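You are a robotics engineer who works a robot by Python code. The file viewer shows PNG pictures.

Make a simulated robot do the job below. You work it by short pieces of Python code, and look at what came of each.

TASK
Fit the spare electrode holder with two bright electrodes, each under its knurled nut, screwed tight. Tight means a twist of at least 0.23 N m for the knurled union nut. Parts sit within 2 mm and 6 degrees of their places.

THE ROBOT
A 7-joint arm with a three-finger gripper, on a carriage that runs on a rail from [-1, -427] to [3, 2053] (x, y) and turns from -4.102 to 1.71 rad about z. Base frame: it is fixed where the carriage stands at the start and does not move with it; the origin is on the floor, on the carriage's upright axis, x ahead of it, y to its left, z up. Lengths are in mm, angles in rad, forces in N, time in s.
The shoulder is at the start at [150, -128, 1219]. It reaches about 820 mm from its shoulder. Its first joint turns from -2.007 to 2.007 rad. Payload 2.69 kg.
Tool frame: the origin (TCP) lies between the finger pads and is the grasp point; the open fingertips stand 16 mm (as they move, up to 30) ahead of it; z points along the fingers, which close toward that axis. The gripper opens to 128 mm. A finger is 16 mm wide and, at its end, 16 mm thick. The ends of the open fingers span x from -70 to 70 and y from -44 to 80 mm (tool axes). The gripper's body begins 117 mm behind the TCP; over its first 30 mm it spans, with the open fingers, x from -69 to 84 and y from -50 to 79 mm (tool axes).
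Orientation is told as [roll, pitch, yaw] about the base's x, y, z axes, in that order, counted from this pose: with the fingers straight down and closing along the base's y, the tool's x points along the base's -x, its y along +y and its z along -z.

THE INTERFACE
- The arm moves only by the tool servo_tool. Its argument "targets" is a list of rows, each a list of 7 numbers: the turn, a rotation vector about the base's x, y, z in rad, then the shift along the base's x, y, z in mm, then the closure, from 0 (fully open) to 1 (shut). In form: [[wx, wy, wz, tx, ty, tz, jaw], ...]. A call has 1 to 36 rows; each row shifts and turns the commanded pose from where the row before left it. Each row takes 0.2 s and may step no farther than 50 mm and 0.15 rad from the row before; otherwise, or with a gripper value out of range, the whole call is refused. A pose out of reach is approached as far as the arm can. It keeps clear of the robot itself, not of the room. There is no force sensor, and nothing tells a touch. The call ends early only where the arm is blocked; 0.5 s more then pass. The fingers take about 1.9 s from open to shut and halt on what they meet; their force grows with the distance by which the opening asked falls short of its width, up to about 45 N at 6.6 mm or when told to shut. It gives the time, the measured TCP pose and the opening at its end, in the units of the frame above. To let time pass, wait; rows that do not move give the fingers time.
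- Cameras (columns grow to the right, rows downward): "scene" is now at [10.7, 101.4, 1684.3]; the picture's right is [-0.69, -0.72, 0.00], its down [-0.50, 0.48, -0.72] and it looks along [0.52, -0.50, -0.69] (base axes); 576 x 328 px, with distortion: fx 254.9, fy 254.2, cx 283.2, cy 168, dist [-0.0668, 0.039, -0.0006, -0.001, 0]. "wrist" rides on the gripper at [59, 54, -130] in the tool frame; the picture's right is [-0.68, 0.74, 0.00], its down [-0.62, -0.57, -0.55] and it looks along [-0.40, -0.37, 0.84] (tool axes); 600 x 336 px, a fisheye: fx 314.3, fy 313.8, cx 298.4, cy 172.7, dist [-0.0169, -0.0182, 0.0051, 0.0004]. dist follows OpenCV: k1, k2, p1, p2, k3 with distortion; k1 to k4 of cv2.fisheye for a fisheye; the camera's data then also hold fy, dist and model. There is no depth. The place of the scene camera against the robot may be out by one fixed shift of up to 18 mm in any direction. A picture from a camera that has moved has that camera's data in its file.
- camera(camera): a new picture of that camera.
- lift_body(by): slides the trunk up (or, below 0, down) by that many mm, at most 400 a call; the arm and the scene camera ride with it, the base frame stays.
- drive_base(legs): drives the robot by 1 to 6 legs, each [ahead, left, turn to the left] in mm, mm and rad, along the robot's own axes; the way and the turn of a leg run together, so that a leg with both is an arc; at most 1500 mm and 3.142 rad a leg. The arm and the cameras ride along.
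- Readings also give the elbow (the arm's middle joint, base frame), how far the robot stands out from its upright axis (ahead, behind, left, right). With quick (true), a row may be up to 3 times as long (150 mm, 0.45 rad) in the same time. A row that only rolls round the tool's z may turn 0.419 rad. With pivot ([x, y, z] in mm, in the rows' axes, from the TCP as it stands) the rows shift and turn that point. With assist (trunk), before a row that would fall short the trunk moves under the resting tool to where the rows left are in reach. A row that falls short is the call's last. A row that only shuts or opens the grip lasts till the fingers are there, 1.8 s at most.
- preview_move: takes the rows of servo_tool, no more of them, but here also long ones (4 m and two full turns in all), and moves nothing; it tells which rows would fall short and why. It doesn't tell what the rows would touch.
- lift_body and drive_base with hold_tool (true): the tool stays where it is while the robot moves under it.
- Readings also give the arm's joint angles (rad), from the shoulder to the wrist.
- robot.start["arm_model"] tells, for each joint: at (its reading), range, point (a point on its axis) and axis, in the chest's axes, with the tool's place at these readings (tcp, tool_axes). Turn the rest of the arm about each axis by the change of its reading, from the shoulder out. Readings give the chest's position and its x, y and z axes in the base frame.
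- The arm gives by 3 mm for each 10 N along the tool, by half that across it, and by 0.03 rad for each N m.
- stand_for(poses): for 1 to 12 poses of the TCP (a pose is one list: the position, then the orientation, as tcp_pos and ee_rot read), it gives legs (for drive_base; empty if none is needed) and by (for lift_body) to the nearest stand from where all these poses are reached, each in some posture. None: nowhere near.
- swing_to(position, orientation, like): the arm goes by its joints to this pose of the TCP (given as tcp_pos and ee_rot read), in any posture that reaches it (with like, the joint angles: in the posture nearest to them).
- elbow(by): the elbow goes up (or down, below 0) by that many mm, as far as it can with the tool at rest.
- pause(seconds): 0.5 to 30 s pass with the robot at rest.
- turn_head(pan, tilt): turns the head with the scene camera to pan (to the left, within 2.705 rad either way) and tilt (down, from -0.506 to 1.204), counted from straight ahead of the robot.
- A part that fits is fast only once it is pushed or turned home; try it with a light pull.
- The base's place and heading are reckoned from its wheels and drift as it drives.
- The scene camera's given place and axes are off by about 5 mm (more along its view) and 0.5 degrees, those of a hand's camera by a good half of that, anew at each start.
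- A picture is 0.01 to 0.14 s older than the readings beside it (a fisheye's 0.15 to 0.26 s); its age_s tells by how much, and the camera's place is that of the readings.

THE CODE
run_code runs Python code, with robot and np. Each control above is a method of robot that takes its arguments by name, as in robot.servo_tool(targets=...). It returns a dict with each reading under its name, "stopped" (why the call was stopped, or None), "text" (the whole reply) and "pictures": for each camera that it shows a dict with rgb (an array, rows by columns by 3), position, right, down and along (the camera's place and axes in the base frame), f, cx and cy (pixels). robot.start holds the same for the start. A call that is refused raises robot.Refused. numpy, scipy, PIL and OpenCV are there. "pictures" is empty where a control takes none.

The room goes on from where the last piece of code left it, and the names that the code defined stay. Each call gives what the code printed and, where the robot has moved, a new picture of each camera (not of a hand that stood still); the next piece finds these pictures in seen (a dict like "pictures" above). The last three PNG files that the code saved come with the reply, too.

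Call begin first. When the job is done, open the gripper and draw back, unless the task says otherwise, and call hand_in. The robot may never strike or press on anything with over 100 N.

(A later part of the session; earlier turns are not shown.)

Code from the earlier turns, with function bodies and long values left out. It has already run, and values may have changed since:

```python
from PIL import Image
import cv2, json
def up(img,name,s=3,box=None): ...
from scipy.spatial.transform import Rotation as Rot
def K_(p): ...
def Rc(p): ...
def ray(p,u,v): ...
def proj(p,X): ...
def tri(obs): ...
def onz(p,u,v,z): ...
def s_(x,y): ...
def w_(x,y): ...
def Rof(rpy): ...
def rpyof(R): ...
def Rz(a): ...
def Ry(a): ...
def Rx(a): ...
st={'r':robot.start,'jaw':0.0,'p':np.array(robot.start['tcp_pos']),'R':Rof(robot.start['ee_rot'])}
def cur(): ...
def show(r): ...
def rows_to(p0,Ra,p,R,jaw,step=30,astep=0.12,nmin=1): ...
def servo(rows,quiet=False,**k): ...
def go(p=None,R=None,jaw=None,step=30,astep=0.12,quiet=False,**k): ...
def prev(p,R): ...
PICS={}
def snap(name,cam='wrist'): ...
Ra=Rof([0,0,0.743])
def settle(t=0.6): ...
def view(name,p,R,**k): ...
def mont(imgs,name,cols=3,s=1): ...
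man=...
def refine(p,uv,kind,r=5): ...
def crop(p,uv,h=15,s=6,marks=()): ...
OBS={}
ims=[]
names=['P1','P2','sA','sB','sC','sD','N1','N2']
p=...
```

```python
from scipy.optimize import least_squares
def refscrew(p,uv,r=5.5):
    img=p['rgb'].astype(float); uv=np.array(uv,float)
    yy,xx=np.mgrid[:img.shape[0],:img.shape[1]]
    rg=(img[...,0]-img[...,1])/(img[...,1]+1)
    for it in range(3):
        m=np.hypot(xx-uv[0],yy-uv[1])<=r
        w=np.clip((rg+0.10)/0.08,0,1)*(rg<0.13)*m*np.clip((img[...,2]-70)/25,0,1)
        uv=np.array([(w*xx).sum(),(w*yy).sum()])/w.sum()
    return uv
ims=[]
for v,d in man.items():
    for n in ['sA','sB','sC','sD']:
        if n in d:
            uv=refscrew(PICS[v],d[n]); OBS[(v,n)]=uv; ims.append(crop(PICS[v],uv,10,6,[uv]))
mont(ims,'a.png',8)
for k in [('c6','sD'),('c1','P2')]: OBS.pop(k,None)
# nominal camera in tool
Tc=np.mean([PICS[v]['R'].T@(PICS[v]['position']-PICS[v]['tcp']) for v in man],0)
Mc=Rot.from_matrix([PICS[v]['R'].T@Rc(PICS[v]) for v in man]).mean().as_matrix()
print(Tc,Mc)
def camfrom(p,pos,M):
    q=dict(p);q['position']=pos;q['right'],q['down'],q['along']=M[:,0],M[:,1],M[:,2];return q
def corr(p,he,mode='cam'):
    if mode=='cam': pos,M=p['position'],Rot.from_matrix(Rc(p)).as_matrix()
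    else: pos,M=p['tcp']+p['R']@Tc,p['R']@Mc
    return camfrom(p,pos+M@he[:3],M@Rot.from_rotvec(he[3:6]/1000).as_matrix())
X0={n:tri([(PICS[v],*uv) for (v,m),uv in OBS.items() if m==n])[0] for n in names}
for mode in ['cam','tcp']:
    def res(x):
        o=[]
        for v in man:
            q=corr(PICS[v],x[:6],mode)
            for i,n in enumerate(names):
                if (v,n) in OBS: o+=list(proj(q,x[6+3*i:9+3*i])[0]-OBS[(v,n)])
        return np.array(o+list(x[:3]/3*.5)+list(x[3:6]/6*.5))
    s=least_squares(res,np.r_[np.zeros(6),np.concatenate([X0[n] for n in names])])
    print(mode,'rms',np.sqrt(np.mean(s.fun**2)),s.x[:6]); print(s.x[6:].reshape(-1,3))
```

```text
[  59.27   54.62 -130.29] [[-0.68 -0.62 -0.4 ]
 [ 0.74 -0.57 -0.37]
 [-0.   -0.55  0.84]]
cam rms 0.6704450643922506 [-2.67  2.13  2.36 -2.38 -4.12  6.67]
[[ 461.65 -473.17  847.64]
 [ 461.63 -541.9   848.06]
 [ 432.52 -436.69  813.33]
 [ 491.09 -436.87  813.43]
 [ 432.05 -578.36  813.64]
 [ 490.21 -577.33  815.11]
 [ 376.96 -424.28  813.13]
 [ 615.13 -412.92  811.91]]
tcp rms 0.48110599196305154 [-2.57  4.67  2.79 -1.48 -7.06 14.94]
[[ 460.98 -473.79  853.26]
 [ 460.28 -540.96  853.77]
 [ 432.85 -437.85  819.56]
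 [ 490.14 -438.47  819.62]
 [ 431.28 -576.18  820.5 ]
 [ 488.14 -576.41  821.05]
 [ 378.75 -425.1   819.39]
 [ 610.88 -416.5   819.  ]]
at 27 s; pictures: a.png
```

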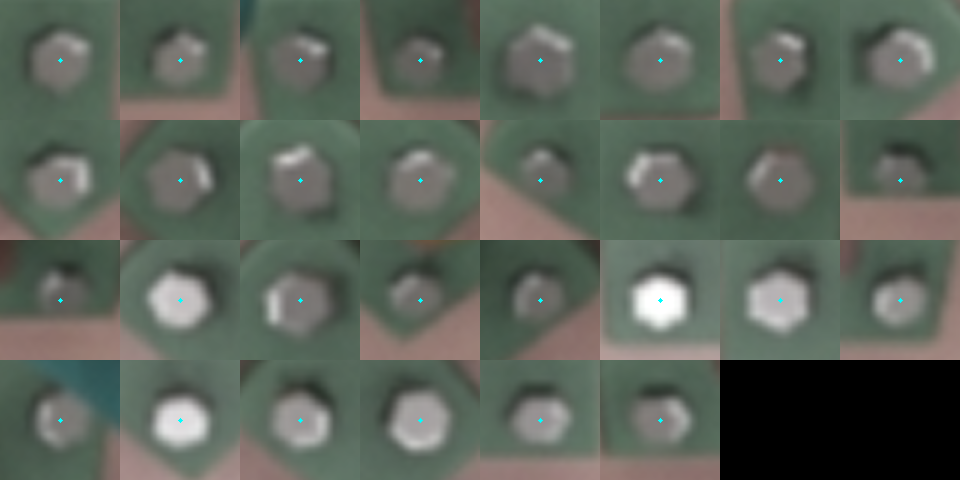

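```python
he=s.x[:6].copy(); XP={n:s.x[6+3*i:9+3*i].copy() for i,n in enumerate(names)}
view('d0',[470,-450,1040],Rof([0,0,-2.4]))
view('d1',[470,-460,930],Ry(-0.5)@Rof([0,0,-2.4]))
view('d2',[460,-450,920],Rx(-0.5)@Rof([0,0,-2.4]))
view('d3',[460,-450,1040],Rof([0,0,-0.83]))
view('d4',[460,-460,910],Rx(-0.45)@Rof([0,0,-0.83]))
view('d5',[460,-500,920],Rx(0.45)@Rof([0,0,-0.83]))
view('d6',[440,-470,910],Ry(-0.5)@Rof([0,0,0.743]))
view('d7',[480,-470,930],Ry(0.35)@Rof([0,0,0.743]))
view('d8',[400,-400,1080],Rof([0,0,0.743]))
mont([PICS['d%d'%i]['rgb'] for i in range(9)],'a.png')
```

```text
d0 [ 0.4 -1.3 -2. ] [-3.62 -1.97  3.  ] [0.391, 0.581, 0.901, 1.126, -0.37, 1.307, 1.061]
d1 [-0.2  0.2  0.2] [-3.46  2.66  6.6 ] [0.194, 1.101, 1.124, 1.339, 0.583, 0.815, 0.258]
d2 [ 0.  -1.5 -0.7] [-0.06  1.52  1.18] [-0.428, 1.405, 1.192, 1.229, -0.881, 0.461, 1.967]
d3 [ 1.1 -0.9 -0.3] [ 3.32 -5.09  5.  ] [0.661, 0.251, 0.819, 1.314, -0.316, 1.182, -0.414]
d4 [-0.8 -1.7  1.1] [ 1.98 -0.88  2.31] [0.005, 0.948, 1.077, 1.545, -1.143, 0.335, 0.782]
d5 [-0.7 11.1 -2.7] [-230.49   -4.43    8.05] [0.948, -0.005, 1.553, 0.269, -0.438, 1.812, -0.709]
d6 [-0.2 11.2 -3.2] [   1.3  -226.84    4.29] [-0.286, 1.772, 1.557, 0.553, 0.45, 1.326, -3.014]
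d7 [ 1.1 10.8 -3.8] [   7.54 -225.85   -3.24] [0.255, 0.693, 1.391, 0.539, -0.55, 1.538, -2.11]
d8 [ 0.1 11.1 -4.2] [   1.26 -228.08    1.91] [-0.468, 1.751, 0.906, 0.981, -0.173, 1.421, -2.512]
at 54 s; pictures: scene, wrist, a.png
```

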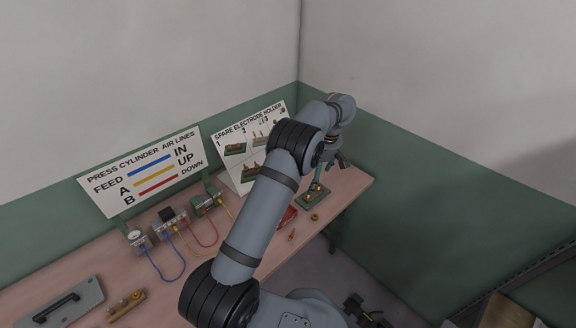

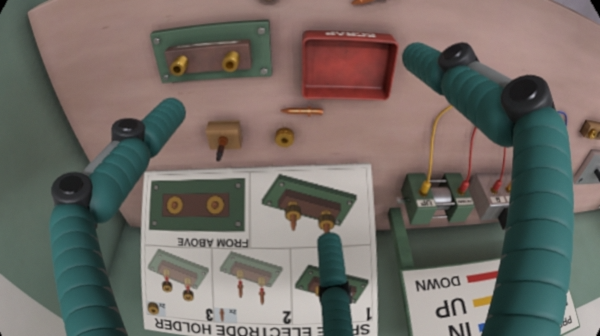

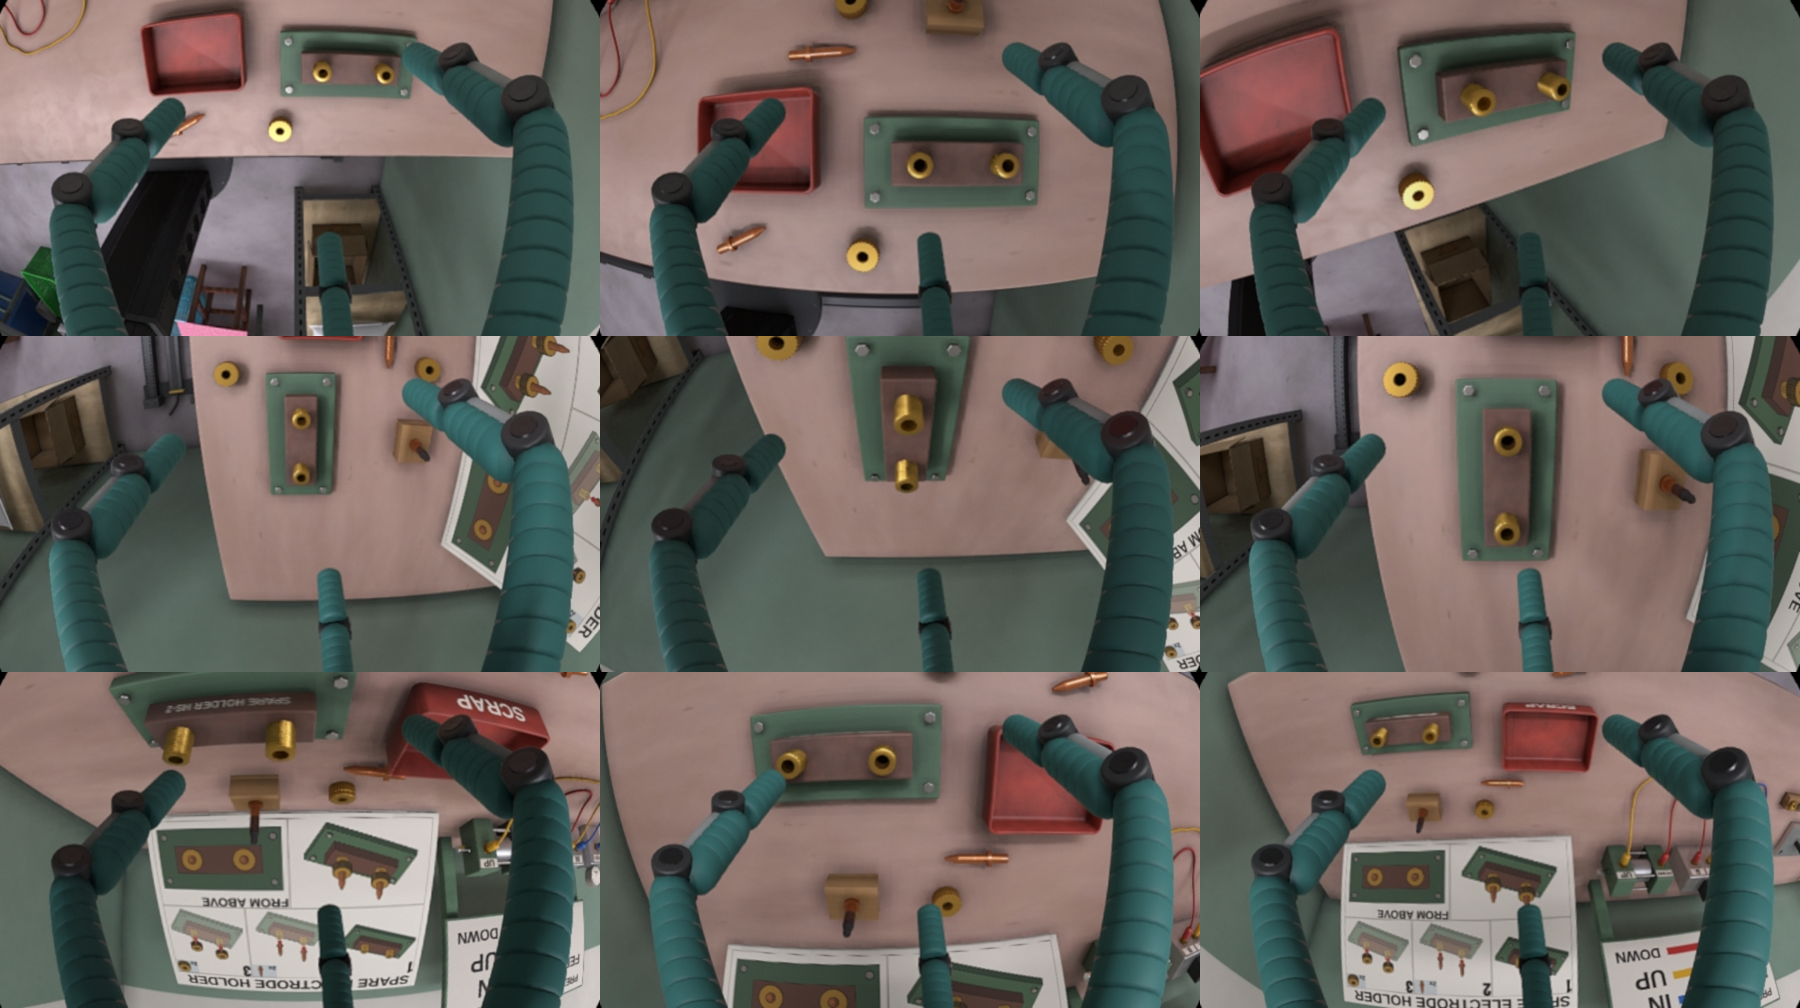

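```python
st['p'],st['R']=cur()
class Short(Exception): pass
def servo(rows,quiet=False,tol=8,atol=0.05,**k):
    for i in range(0,len(rows),36):
        r=robot.servo_tool(targets=rows[i:i+36],**k); st['r']=r
        for row in rows[i:i+36]:
            st['p']=st['p']+np.array(row[3:6]); st['R']=Rot.from_rotvec(row[:3]).as_matrix()@st['R']; st['jaw']=row[6]
        p,R=cur(); e=np.linalg.norm(p-st['p']); a=Rot.from_matrix(R@st['R'].T).magnitude()
        extra=[l for l in r['text'].split('\n') if not l.startswith(('clock','tcp_pos','ee_rot','finger_gap','joint','elbow','trunk','robot x','stands','chest','head'))]
        if extra: print('EXTRA',extra)
        if r['stopped'] or e>tol or a>atol:
            print('STOPPED/SHORT',e,a,r['text']); st['p'],st['R']=cur(); raise Short()
    if not quiet: show(r)
    return r
man2={'d0':dict(P1=(322,73),P2=(386,76),sA=(289,85),sB=(289,43),sC=(403,92),N1=(280,132)),
'd1':dict(P1=(320,165),P2=(406,165),sA=(276,196),sB=(275,129),sC=(428,195),sD=(428,128),N1=(262,257)),
'd2':dict(P1=(284,103),P2=(362,89),sA=(223,134),sB=(215,61),sC=(364,111),sD=(366,40),N1=(218,195)),
'd3':dict(P1=(301,85),P2=(301,141),sA=(276,47),sB=(326,47),sC=(277,152),sD=(323,152),N1=(226,38),N2=(430,33)),
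'd4':dict(P1=(306,89),P2=(306,149),sA=(262,14),sB=(353,14)),
'd5':dict(P1=(308,105),P2=(307,197),sA=(268,54),sB=(345,55),sC=(273,217),sD=(343,217),N1=(200,43),N2=(481,43)),
'd6':dict(sA=(341,11),sC=(125,25),N2=(342,125)),
'd7':dict(P1=(284,89),P2=(187,94),sA=(330,45),sB=(329,115),sC=(160,54),N2=(347,233)),
'd8':dict(P1=(231,65),P2=(178,69),sA=(263,28),sB=(265,70),sC=(159,36),sD=(166,75),N2=(286,140))}
ims=[]
for v,d in man2.items():
    for n in names:
        if n in d:
            far=v in('d0','d3','d8')
            uv=refscrew(PICS[v],d[n],4 if far else 5.5) if n[0]=='s' else refine(PICS[v],d[n],'dark',(5 if far else 7) if n[0]=='P' else (4.5 if far else 6))
            OBS[(v,n)]=uv; ims.append(crop(PICS[v],uv,15,5,[uv]))
        else: ims.append(np.zeros((150,150,3),np.uint8))
mont(ims,'a.png',8)
VS=list(man)+list(man2)
def BA(mode,sp=0.6,sr=1.5,VS=VS):
    def res(x):
        o=[];nn=6+3*len(names)
        for j,v in enumerate(VS):
            p=PICS[v]; e=x[nn+6*j:nn+6*j+6]
            if mode=='cam': pos,M=p['position'],Rot.from_matrix(Rc(p)).as_matrix()
            elif mode=='tcp': pos,M=p['tcp']+p['R']@Tc,p['R']@Mc
            else: pos,M=(p['position']+p['tcp']+p['R']@Tc)/2,Rot.from_matrix([Rc(p),p['R']@Mc]).mean().as_matrix()
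            q=camfrom(p,pos+M@x[:3]+e[:3],Rot.from_rotvec(e[3:]/1000).as_matrix()@M@Rot.from_rotvec(x[3:6]/1000).as_matrix())
            idx=[i for i,n in enumerate(names) if (v,n) in OBS]
            o+=list(((proj(q,x[6:nn].reshape(-1,3)[idx])-np.array([OBS[(v,names[i])] for i in idx]))/0.35).ravel())
            o+=list(e[:3]/sp)+list(e[3:]/sr)
        return np.array(o+list(x[:3]/3)+list(x[3:6]/6))
    s=least_squares(res,np.r_[np.zeros(6),np.concatenate([XP[n] for n in names]),np.zeros(6*len(VS))],loss='soft_l1',f_scale=2)
    C=np.linalg.inv(s.jac.T@s.jac)
    print(mode,'cost',s.cost,len(s.fun),'he',s.x[:6],'sd',np.sqrt(np.diag(C))[:9]); print(s.x[6:6+3*len(names)].reshape(-1,3)); print('pose noise',s.x[6+3*len(names):].reshape(-1,6).std(0))
    return s
sols={m:BA(m) for m in ['cam','tcp','avg']}
```

```text
cam cost 84.42307860604039 342 he [-3.73  3.08  3.33 -1.42  0.08  6.46] sd [0.4  0.53 0.96 1.36 1.92 2.77 0.21 0.2  0.76]
[[ 461.5  -473.06  849.68]
 [ 461.57 -541.03  850.12]
 [ 432.73 -437.12  815.91]
 [ 490.56 -437.1   815.76]
 [ 432.44 -577.02  815.91]
 [ 490.37 -576.94  815.67]
 [ 378.02 -424.99  815.7 ]
 [ 612.1  -413.71  815.4 ]]
pose noise [0.47 0.4  0.39 0.71 0.95 0.53]
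tcp cost 84.91211625585748 342 he [-4.34  3.51  2.4  -0.61  2.09  3.91] sd [0.4  0.52 0.95 1.35 1.92 2.74 0.2  0.21 0.75]
[[ 461.24 -473.47  850.44]
 [ 461.49 -541.46  850.95]
 [ 432.32 -437.56  816.52]
 [ 490.23 -437.39  816.39]
 [ 432.47 -577.62  816.57]
 [ 490.44 -577.4   816.45]
 [ 377.5  -425.58  816.23]
 [ 611.75 -413.59  816.1 ]]
pose noise [0.25 0.52 0.33 0.77 0.6  0.74]
avg cost 77.69458643194227 342 he [-4.02  3.28  2.87 -1.08  1.09  5.16] sd [0.4  0.52 0.94 1.35 1.9  2.73 0.2  0.2  0.75]
[[ 461.37 -473.27  850.07]
 [ 461.54 -541.24  850.55]
 [ 432.53 -437.34  816.23]
 [ 490.4  -437.25  816.09]
 [ 432.46 -577.32  816.26]
 [ 490.41 -577.16  816.08]
 [ 377.76 -425.29  815.98]
 [ 611.92 -413.65  815.77]]
pose noise [0.3  0.34 0.31 0.6  0.71 0.56]
at 54 s; pictures: a.png
```

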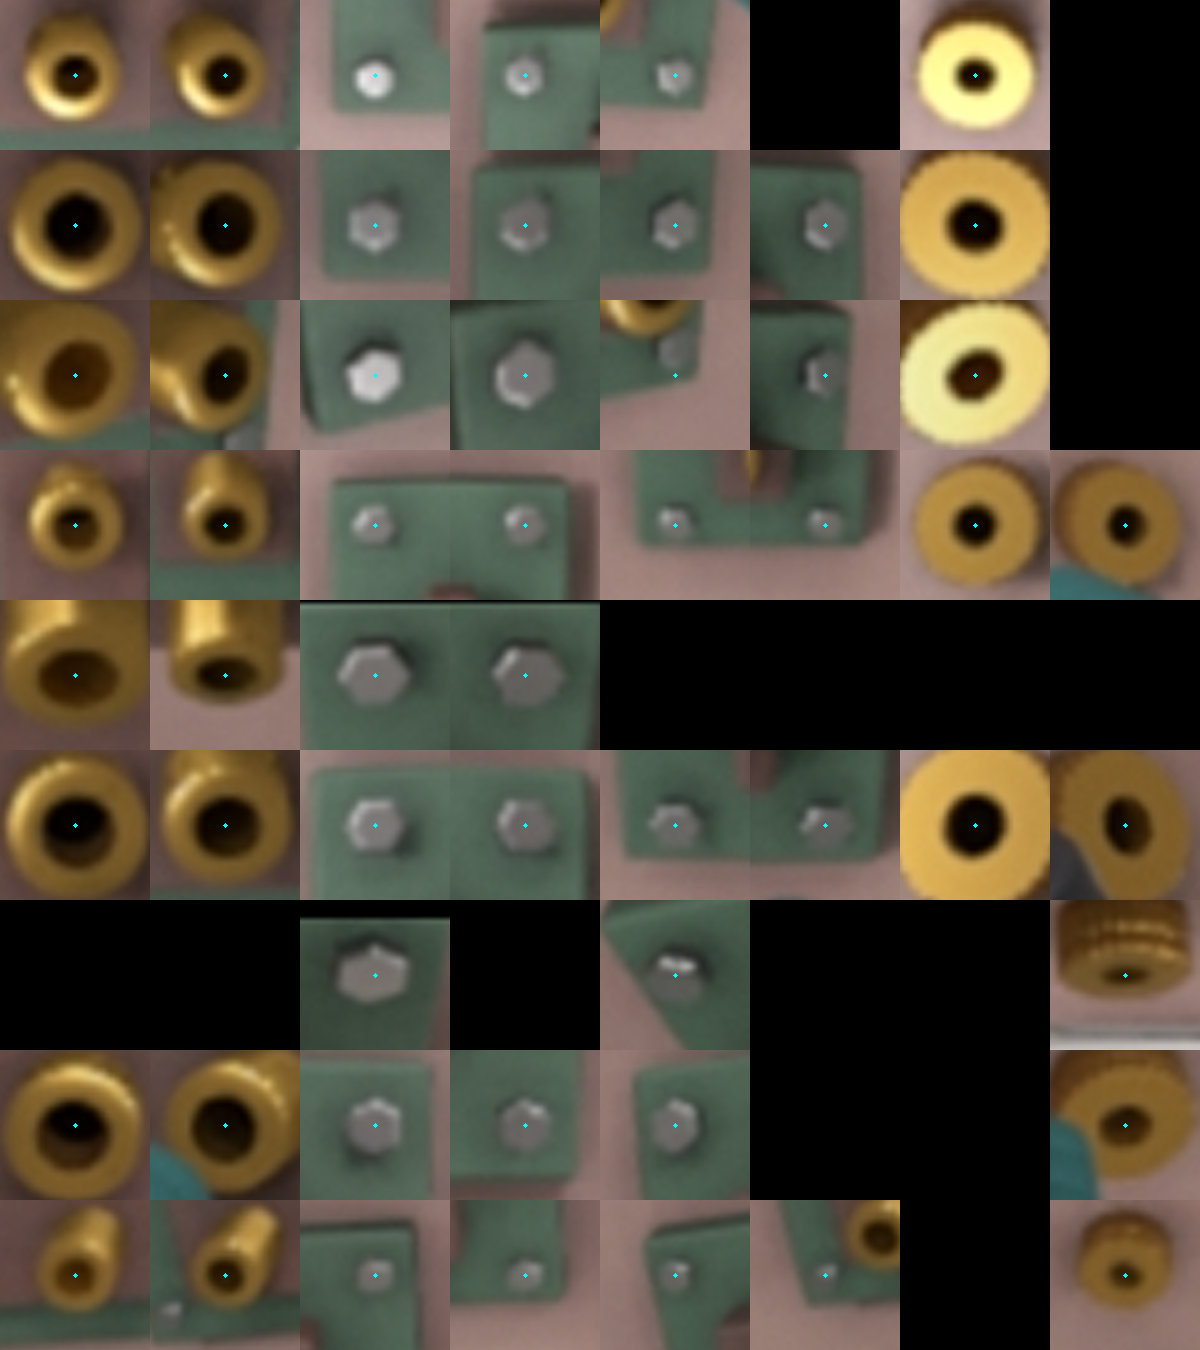

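```python
for k in [('d2','sC'),('d2','sD'),('d8','sD')]: OBS.pop(k,None)
s=BA('avg',0.45,1.0); he=s.x[:6].copy(); XP={n:s.x[6+3*i:9+3*i].copy() for i,n in enumerate(names)}
Tcam=Tc+Mc@he[:3]; Mcam=Mc@Rot.from_rotvec(he[3:]/1000).as_matrix()
print(Tcam)
def cc(p,e=None):
    pos,M=(p['position']+p['tcp']+p['R']@Tc)/2,Rot.from_matrix([Rc(p),p['R']@Mc]).mean().as_matrix()
    if e is None: e=np.zeros(6)
    q=camfrom(p,pos+M@he[:3]+e[:3],Rot.from_rotvec(e[3:]/1000).as_matrix()@M@Rot.from_rotvec(he[3:6]/1000).as_matrix())
    q['R']=Rc(q)@Mcam.T; q['tcp']=q['position']-q['R']@Tcam
    return q
C={v:cc(PICS[v],s.x[30+6*j:36+6*j]) for j,v in enumerate(VS)}
for v in ['v1','v2','v3']: C[v]=cc(PICS[v])
def plane(q,o,a,b,ra,rb,s=8,grid=10,lab=True):
    # image right = a, image up = b ; coordinates relative to o
    A=np.arange(ra[0],ra[1],1/s);B=np.arange(rb[1],rb[0],-1/s)
    AA,BB=np.meshgrid(A,B); X=np.array(o,float)+AA[...,None]*np.array(a,float)+BB[...,None]*np.array(b,float)
    uv=proj(q,X.reshape(-1,3)).reshape(*AA.shape,2).astype(np.float32)
    im=cv2.remap(q['rgb'],uv[...,0],uv[...,1],cv2.INTER_CUBIC)
    if grid:
        ov=im.copy()
        for g in np.arange(np.ceil(ra[0]/grid)*grid,ra[1],grid):
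            x=int(round((g-ra[0])*s)); cv2.line(ov,(x,0),(x,im.shape[0]),(0,255,255),1)
        for g in np.arange(np.ceil(rb[0]/grid)*grid,rb[1],grid):
            y=int(round((rb[1]-g)*s)); cv2.line(ov,(0,y),(im.shape[1],y),(0,255,255),1)
        im=cv2.addWeighted(im,0.75,ov,0.25,0)
        if lab:
            for g in np.arange(np.ceil(ra[0]/grid)*grid,ra[1],grid): cv2.putText(im,'%d'%g,(int((g-ra[0])*s)+1,12),0,0.4,(255,255,255),1)
            for g in np.arange(np.ceil(rb[0]/grid)*grid,rb[1],grid): cv2.putText(im,'%d'%g,(1,int((rb[1]-g)*s)-2),0,0.4,(255,255,255),1)
    return im
def top(q,xr,yr,z,s=8,grid=10): return plane(q,[0,0,z],[1,0,0],[0,1,0],xr,yr,s,grid)
mont([top(C[v],(330,690),(-620,-260),800,2.4,20) for v in ['v1','d1']],'a.png',2)
mont([top(C[v],(540,590),(-425,-345),804,8) for v in ['c1','c2','c8','d1','d7','v1','c0','c7']],'b.png',4)
mont([top(C[v],(350,410),(-345,-265),804,7) for v in ['c2','d1','v1','c5','c7','v3']],'c.png',3)
```

```text
avg cost 52.65374369725629 336 he [-4.05  2.8   2.89 -2.59  1.58  3.57] sd [0.36 0.46 0.8  1.28 1.69 2.44 0.16 0.16 0.6 ]
[[ 461.4  -473.28  849.81]
 [ 461.68 -541.3   850.32]
 [ 432.49 -437.39  816.08]
 [ 490.36 -437.2   815.95]
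 [ 432.73 -577.5   816.09]
 [ 490.58 -577.01  816.48]
 [ 377.65 -425.4   815.8 ]
 [ 611.75 -413.43  815.88]]
pose noise [0.27 0.33 0.24 0.39 0.46 0.29]
[  59.12   48.98 -129.41]
at 54 s; pictures: a.png, b.png, c.png
```

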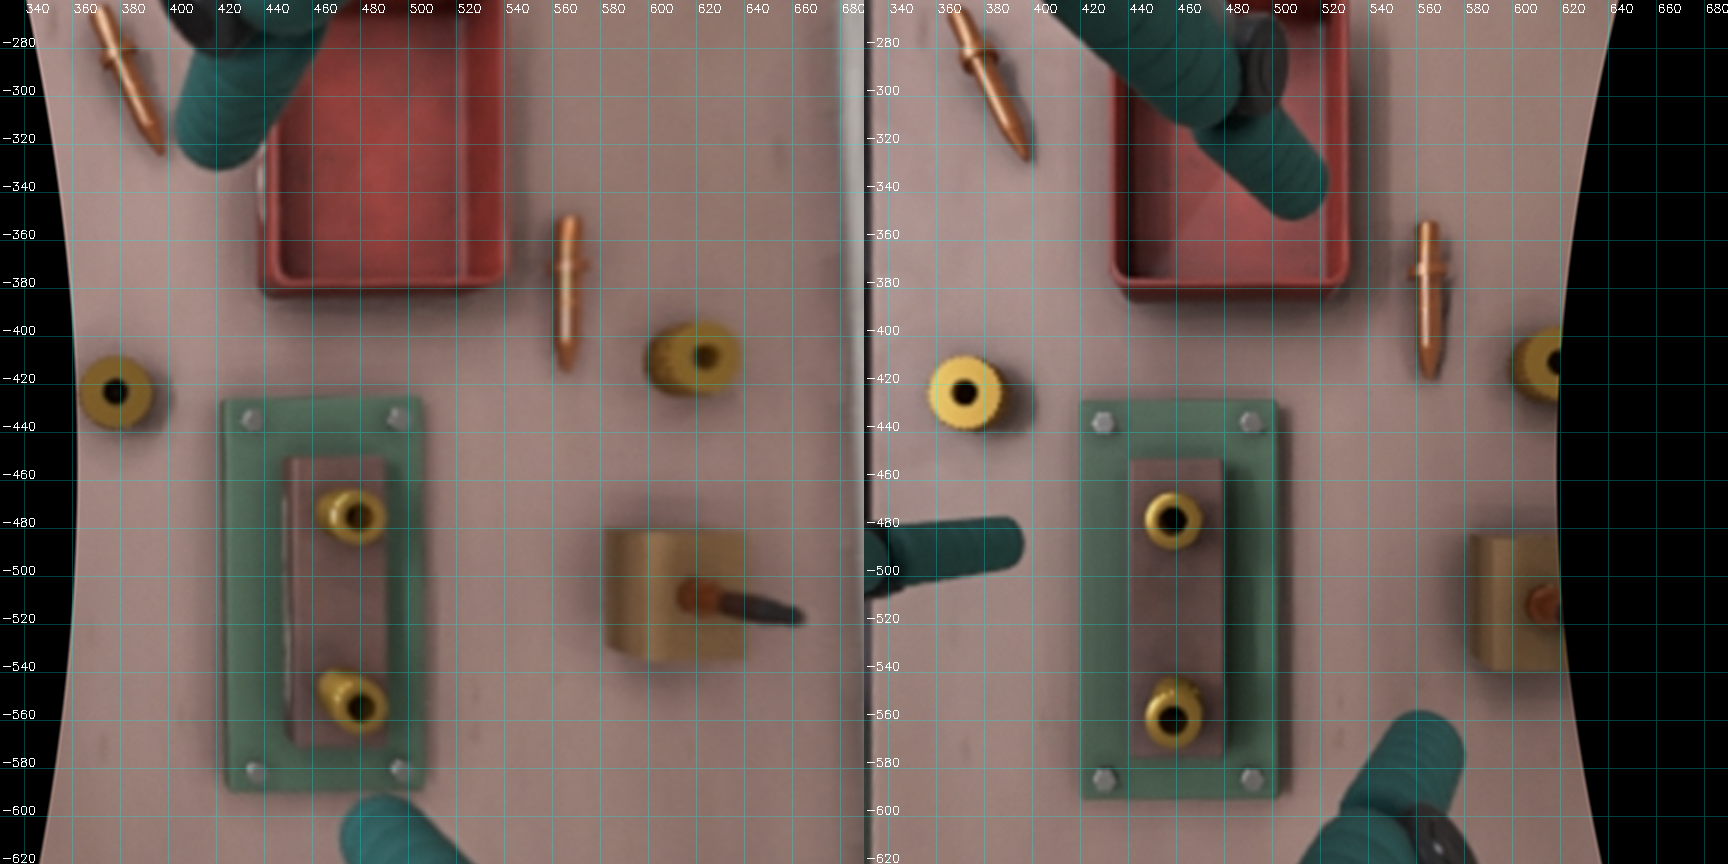

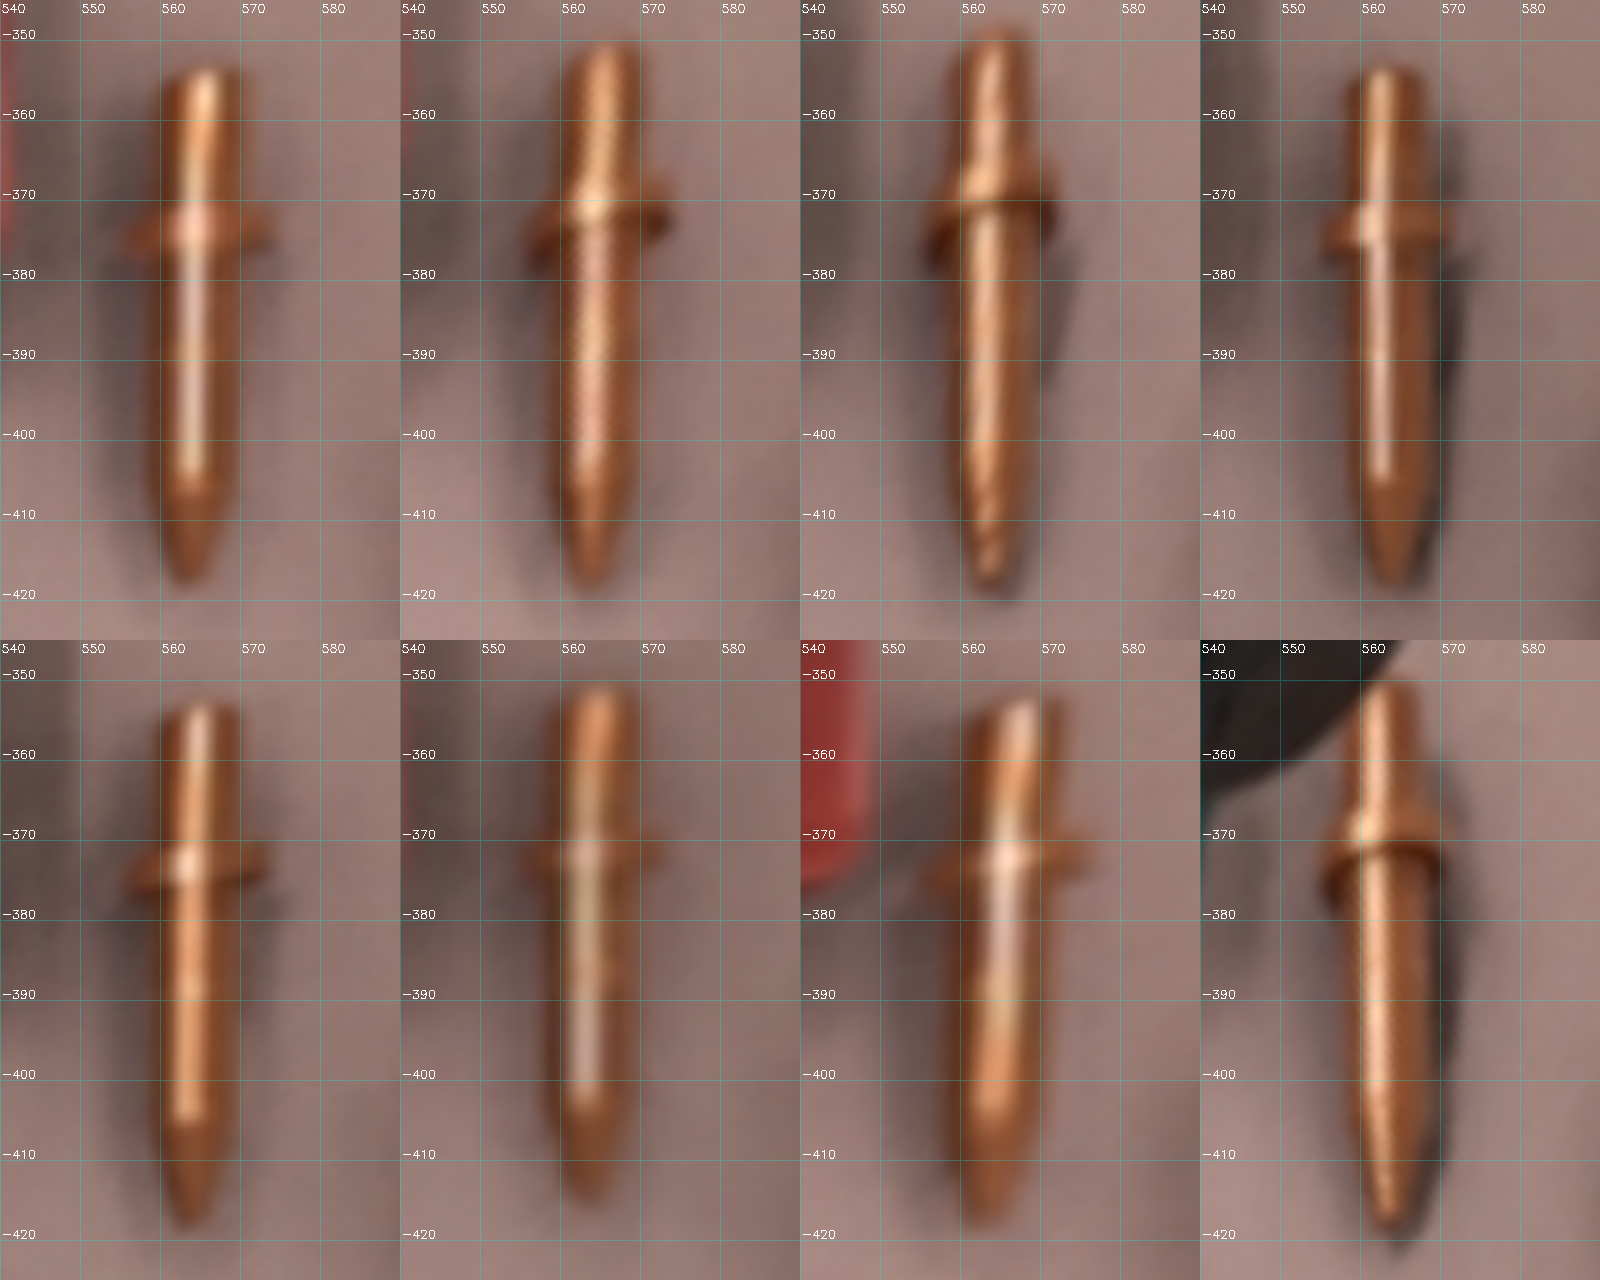

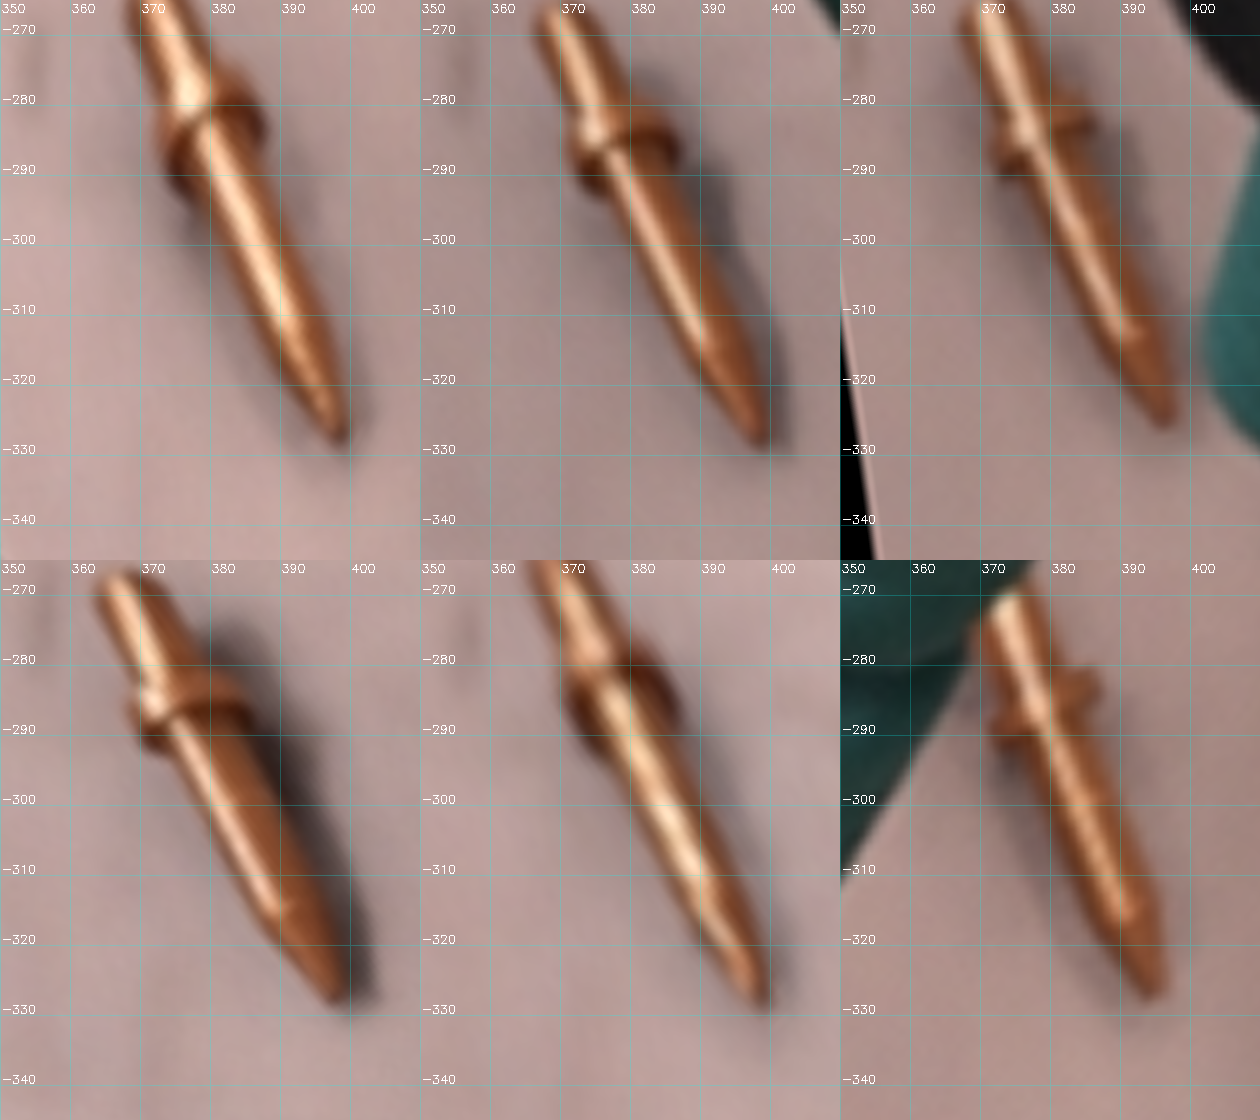

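```python
go([420,-400,1050],Rof([0,0,0.0]))
def jaw(j,n=1,quiet=True):
    return servo([[0,0,0,0,0,0,float(j)]]*n,quiet)
def toolcam(p):
    return camfrom(p,Tcam,Mcam)
ims=[];raw=[]
for j in [0,0.3,0.6,0.7,0.8,0.87,0.93,1.0]:
    jaw(j); r=settle(0.5); p=snap('j%d'%(j*100)); print(j,r['finger_gap']); raw.append(p['rgb'])
    ims.append(plane(toolcam(p),[0,0,0],[0,1,0],[0,0,-1],(-20,90),(-50,60),4,10))
mont(ims,'a.png',4); mont(raw,'b.png',3)
```

```text
t 55.3 tcp [420.3, -399.9, 1049.8] rot [0.004, -0.001, -0.002] gap 127.9 q [-0.293, 1.424, 0.988, 0.848, -0.459, 1.559, -1.588] stop None
0 127.9
0.3 89.9
0.6 50.8
0.7 37.9
0.8 25.9
0.87 16.6
0.93 9.8
1.0 2.5
at 65 s; pictures: scene, wrist, a.png, b.png
```

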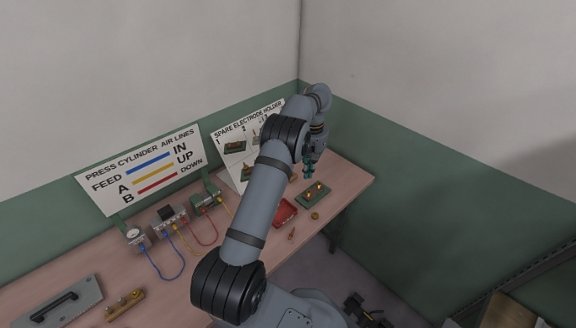

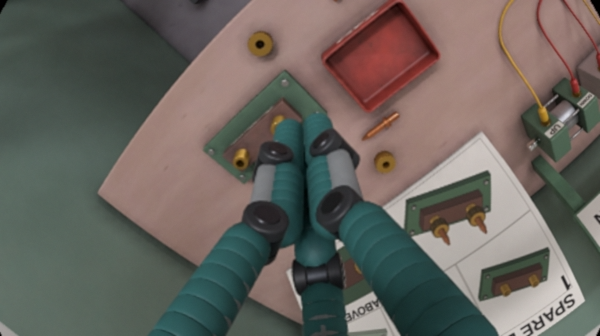

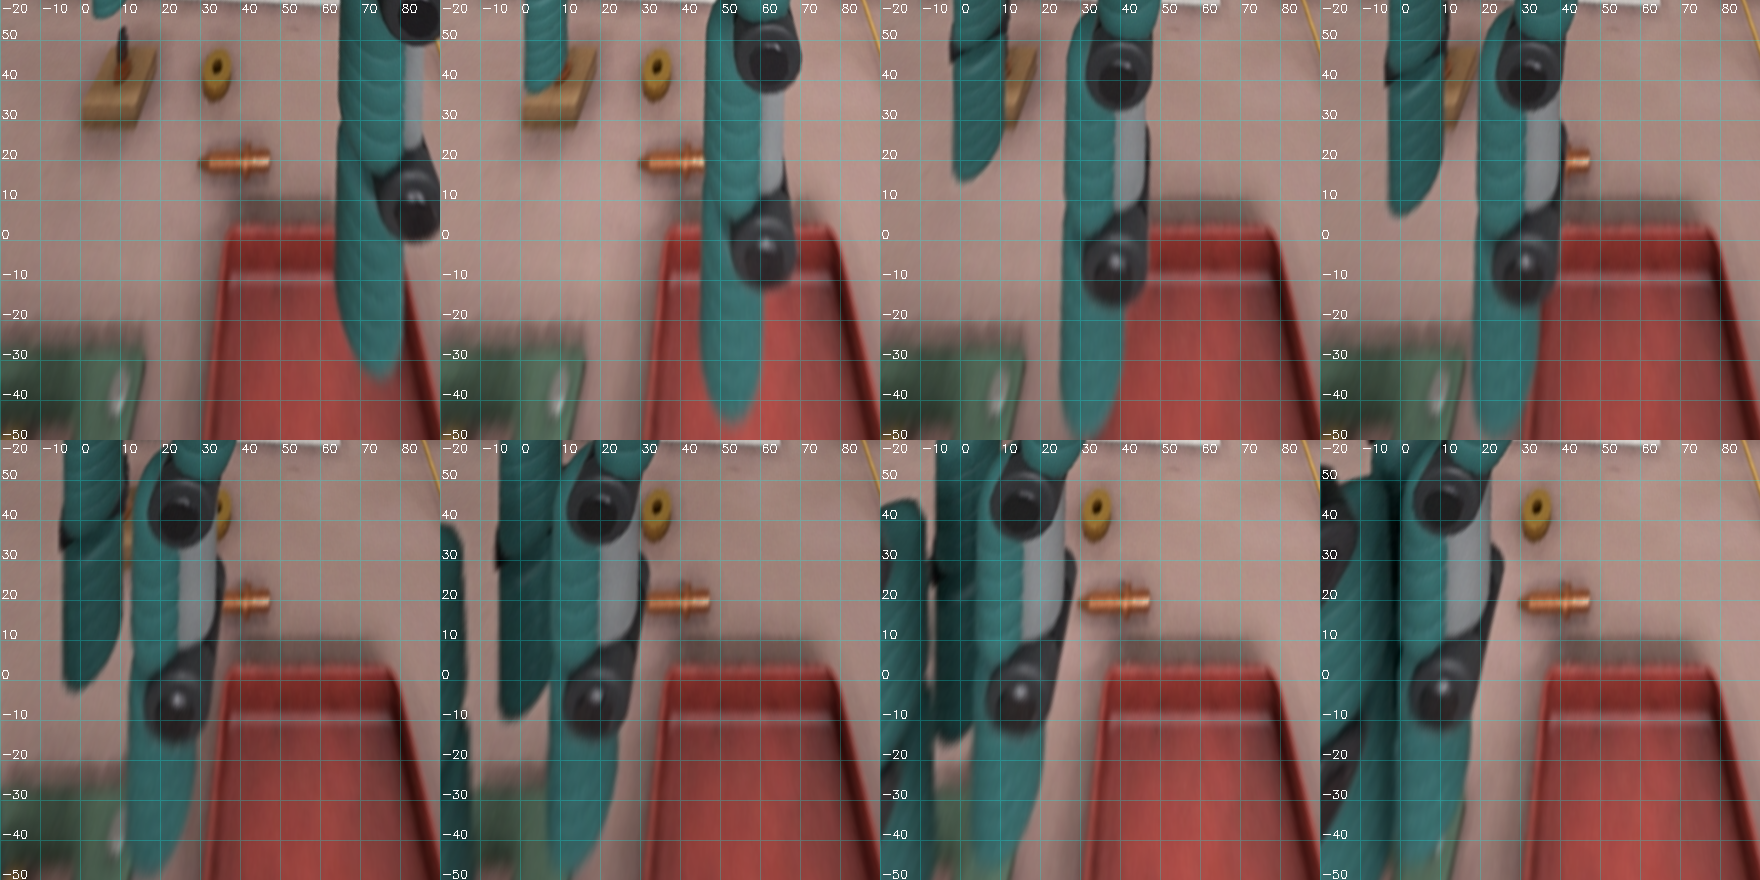

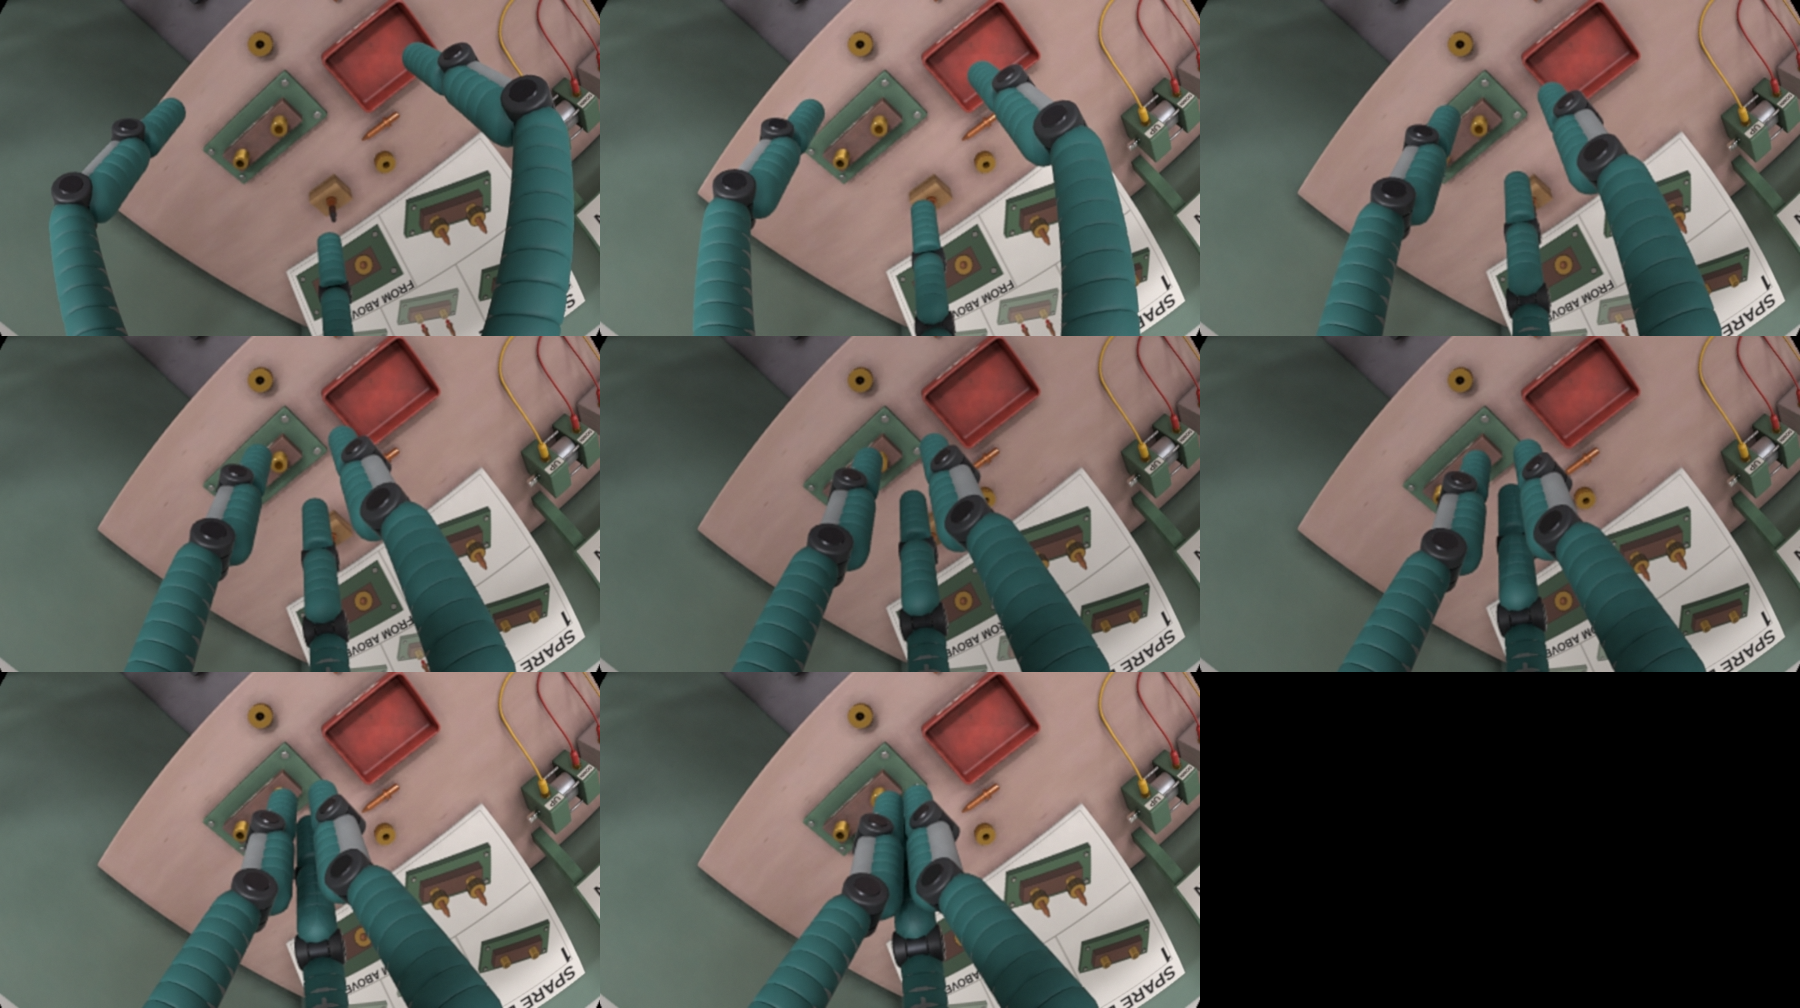

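```python
def e_(deg): return np.array([np.cos(np.radians(deg)),np.sin(np.radians(deg)),0.])
BT=np.stack([e_(30),e_(120),[0,0,1.]],1)   # grip frame in tool: a (to camera side), d (electrode tip), z
def Rgrip(d,z):
    d=np.array(d,float);d/=np.linalg.norm(d);z=np.array(z,float);z-=d*(z@d);z/=np.linalg.norm(z)
    return np.stack([np.cross(d,z),d,z],1)@BT.T
Rins=Rgrip([0,0,1],[1,0,0]); print(rpyof(Rins), rpyof(Rgrip([0,-1,0],[0,0,-1])))
def prevs(poses):
    p0,R0_=st['p'],st['R'];rows=[]
    for p,R in poses:
        rows+=rows_to(p0,R0_,p,R,st['jaw'],150,0.4);p0,R0_=np.array(p,float),R
    print(len(rows),robot.preview_move(targets=rows)['text'])
prevs([([420,-400,1000],Rof([0,0,-1.047])),([437,-473,1000],Rins),([437,-473,875],Rins),([437,-541,875],Rins)])
print(robot.stand_for(poses=[[437,-473,875,*rpyof(Rins)],[437,-541,875,*rpyof(Rins)],[565,-396,828,0,0,-2.618],[385,-305,828,0,0,-2.2],[612,-413,828,0,0,0]]))
mont([plane(C['d6'],[461.4,0,0],[0,-1,0],[0,0,1],(430,590),(790,870),6),plane(C['d6'],[611.8,0,0],[0,-1,0],[0,0,1],(380,540),(790,870),6),
      plane(C['v2'],[611.8,0,0],[0,-1,0],[0,0,1],(380,540),(790,870),6),plane(C['d4'],[0,-473.3,0],[-1,0,0],[0,0,1],(-540,-380),(790,870),6)],'a.png',2)
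mont([top(C['c4'],(355,400),(-448,-403),815.9,12,5),top(C['d1'],(355,400),(-448,-403),815.9,12,5),top(C['c8'],(439,484),(-564,-519),850.2,12,5),top(C['d1'],(439,484),(-496,-451),850.2,12,5)],'b.png',2)
mont([top(C[v],(340,420),(-700,-620),800,5) for v in ['c0','c4','c5','d6','v1','d8']],'c.png',3)
```

```text
[ 1.57 -0.52 -1.57] [ 0.    0.   -2.62]
9 would fall short: row 9 (row 9: the arm can't take that pose from this posture; short by 6.0 mm and 0.0 rad; the last pose is in reach with the trunk moved by -50.0 mm; with assist the robot looks for a place from which the rows are in reach)
{'stopped': None, 'text': 'legs: [[-0.4, -301.3, 0.0]]\nby: -100.0', 'legs': [[-0.4, -301.3, 0.0]], 'by': -100.0, 'pictures': {}}
at 65 s; pictures: scene, wrist, a.png, b.png, c.png
```

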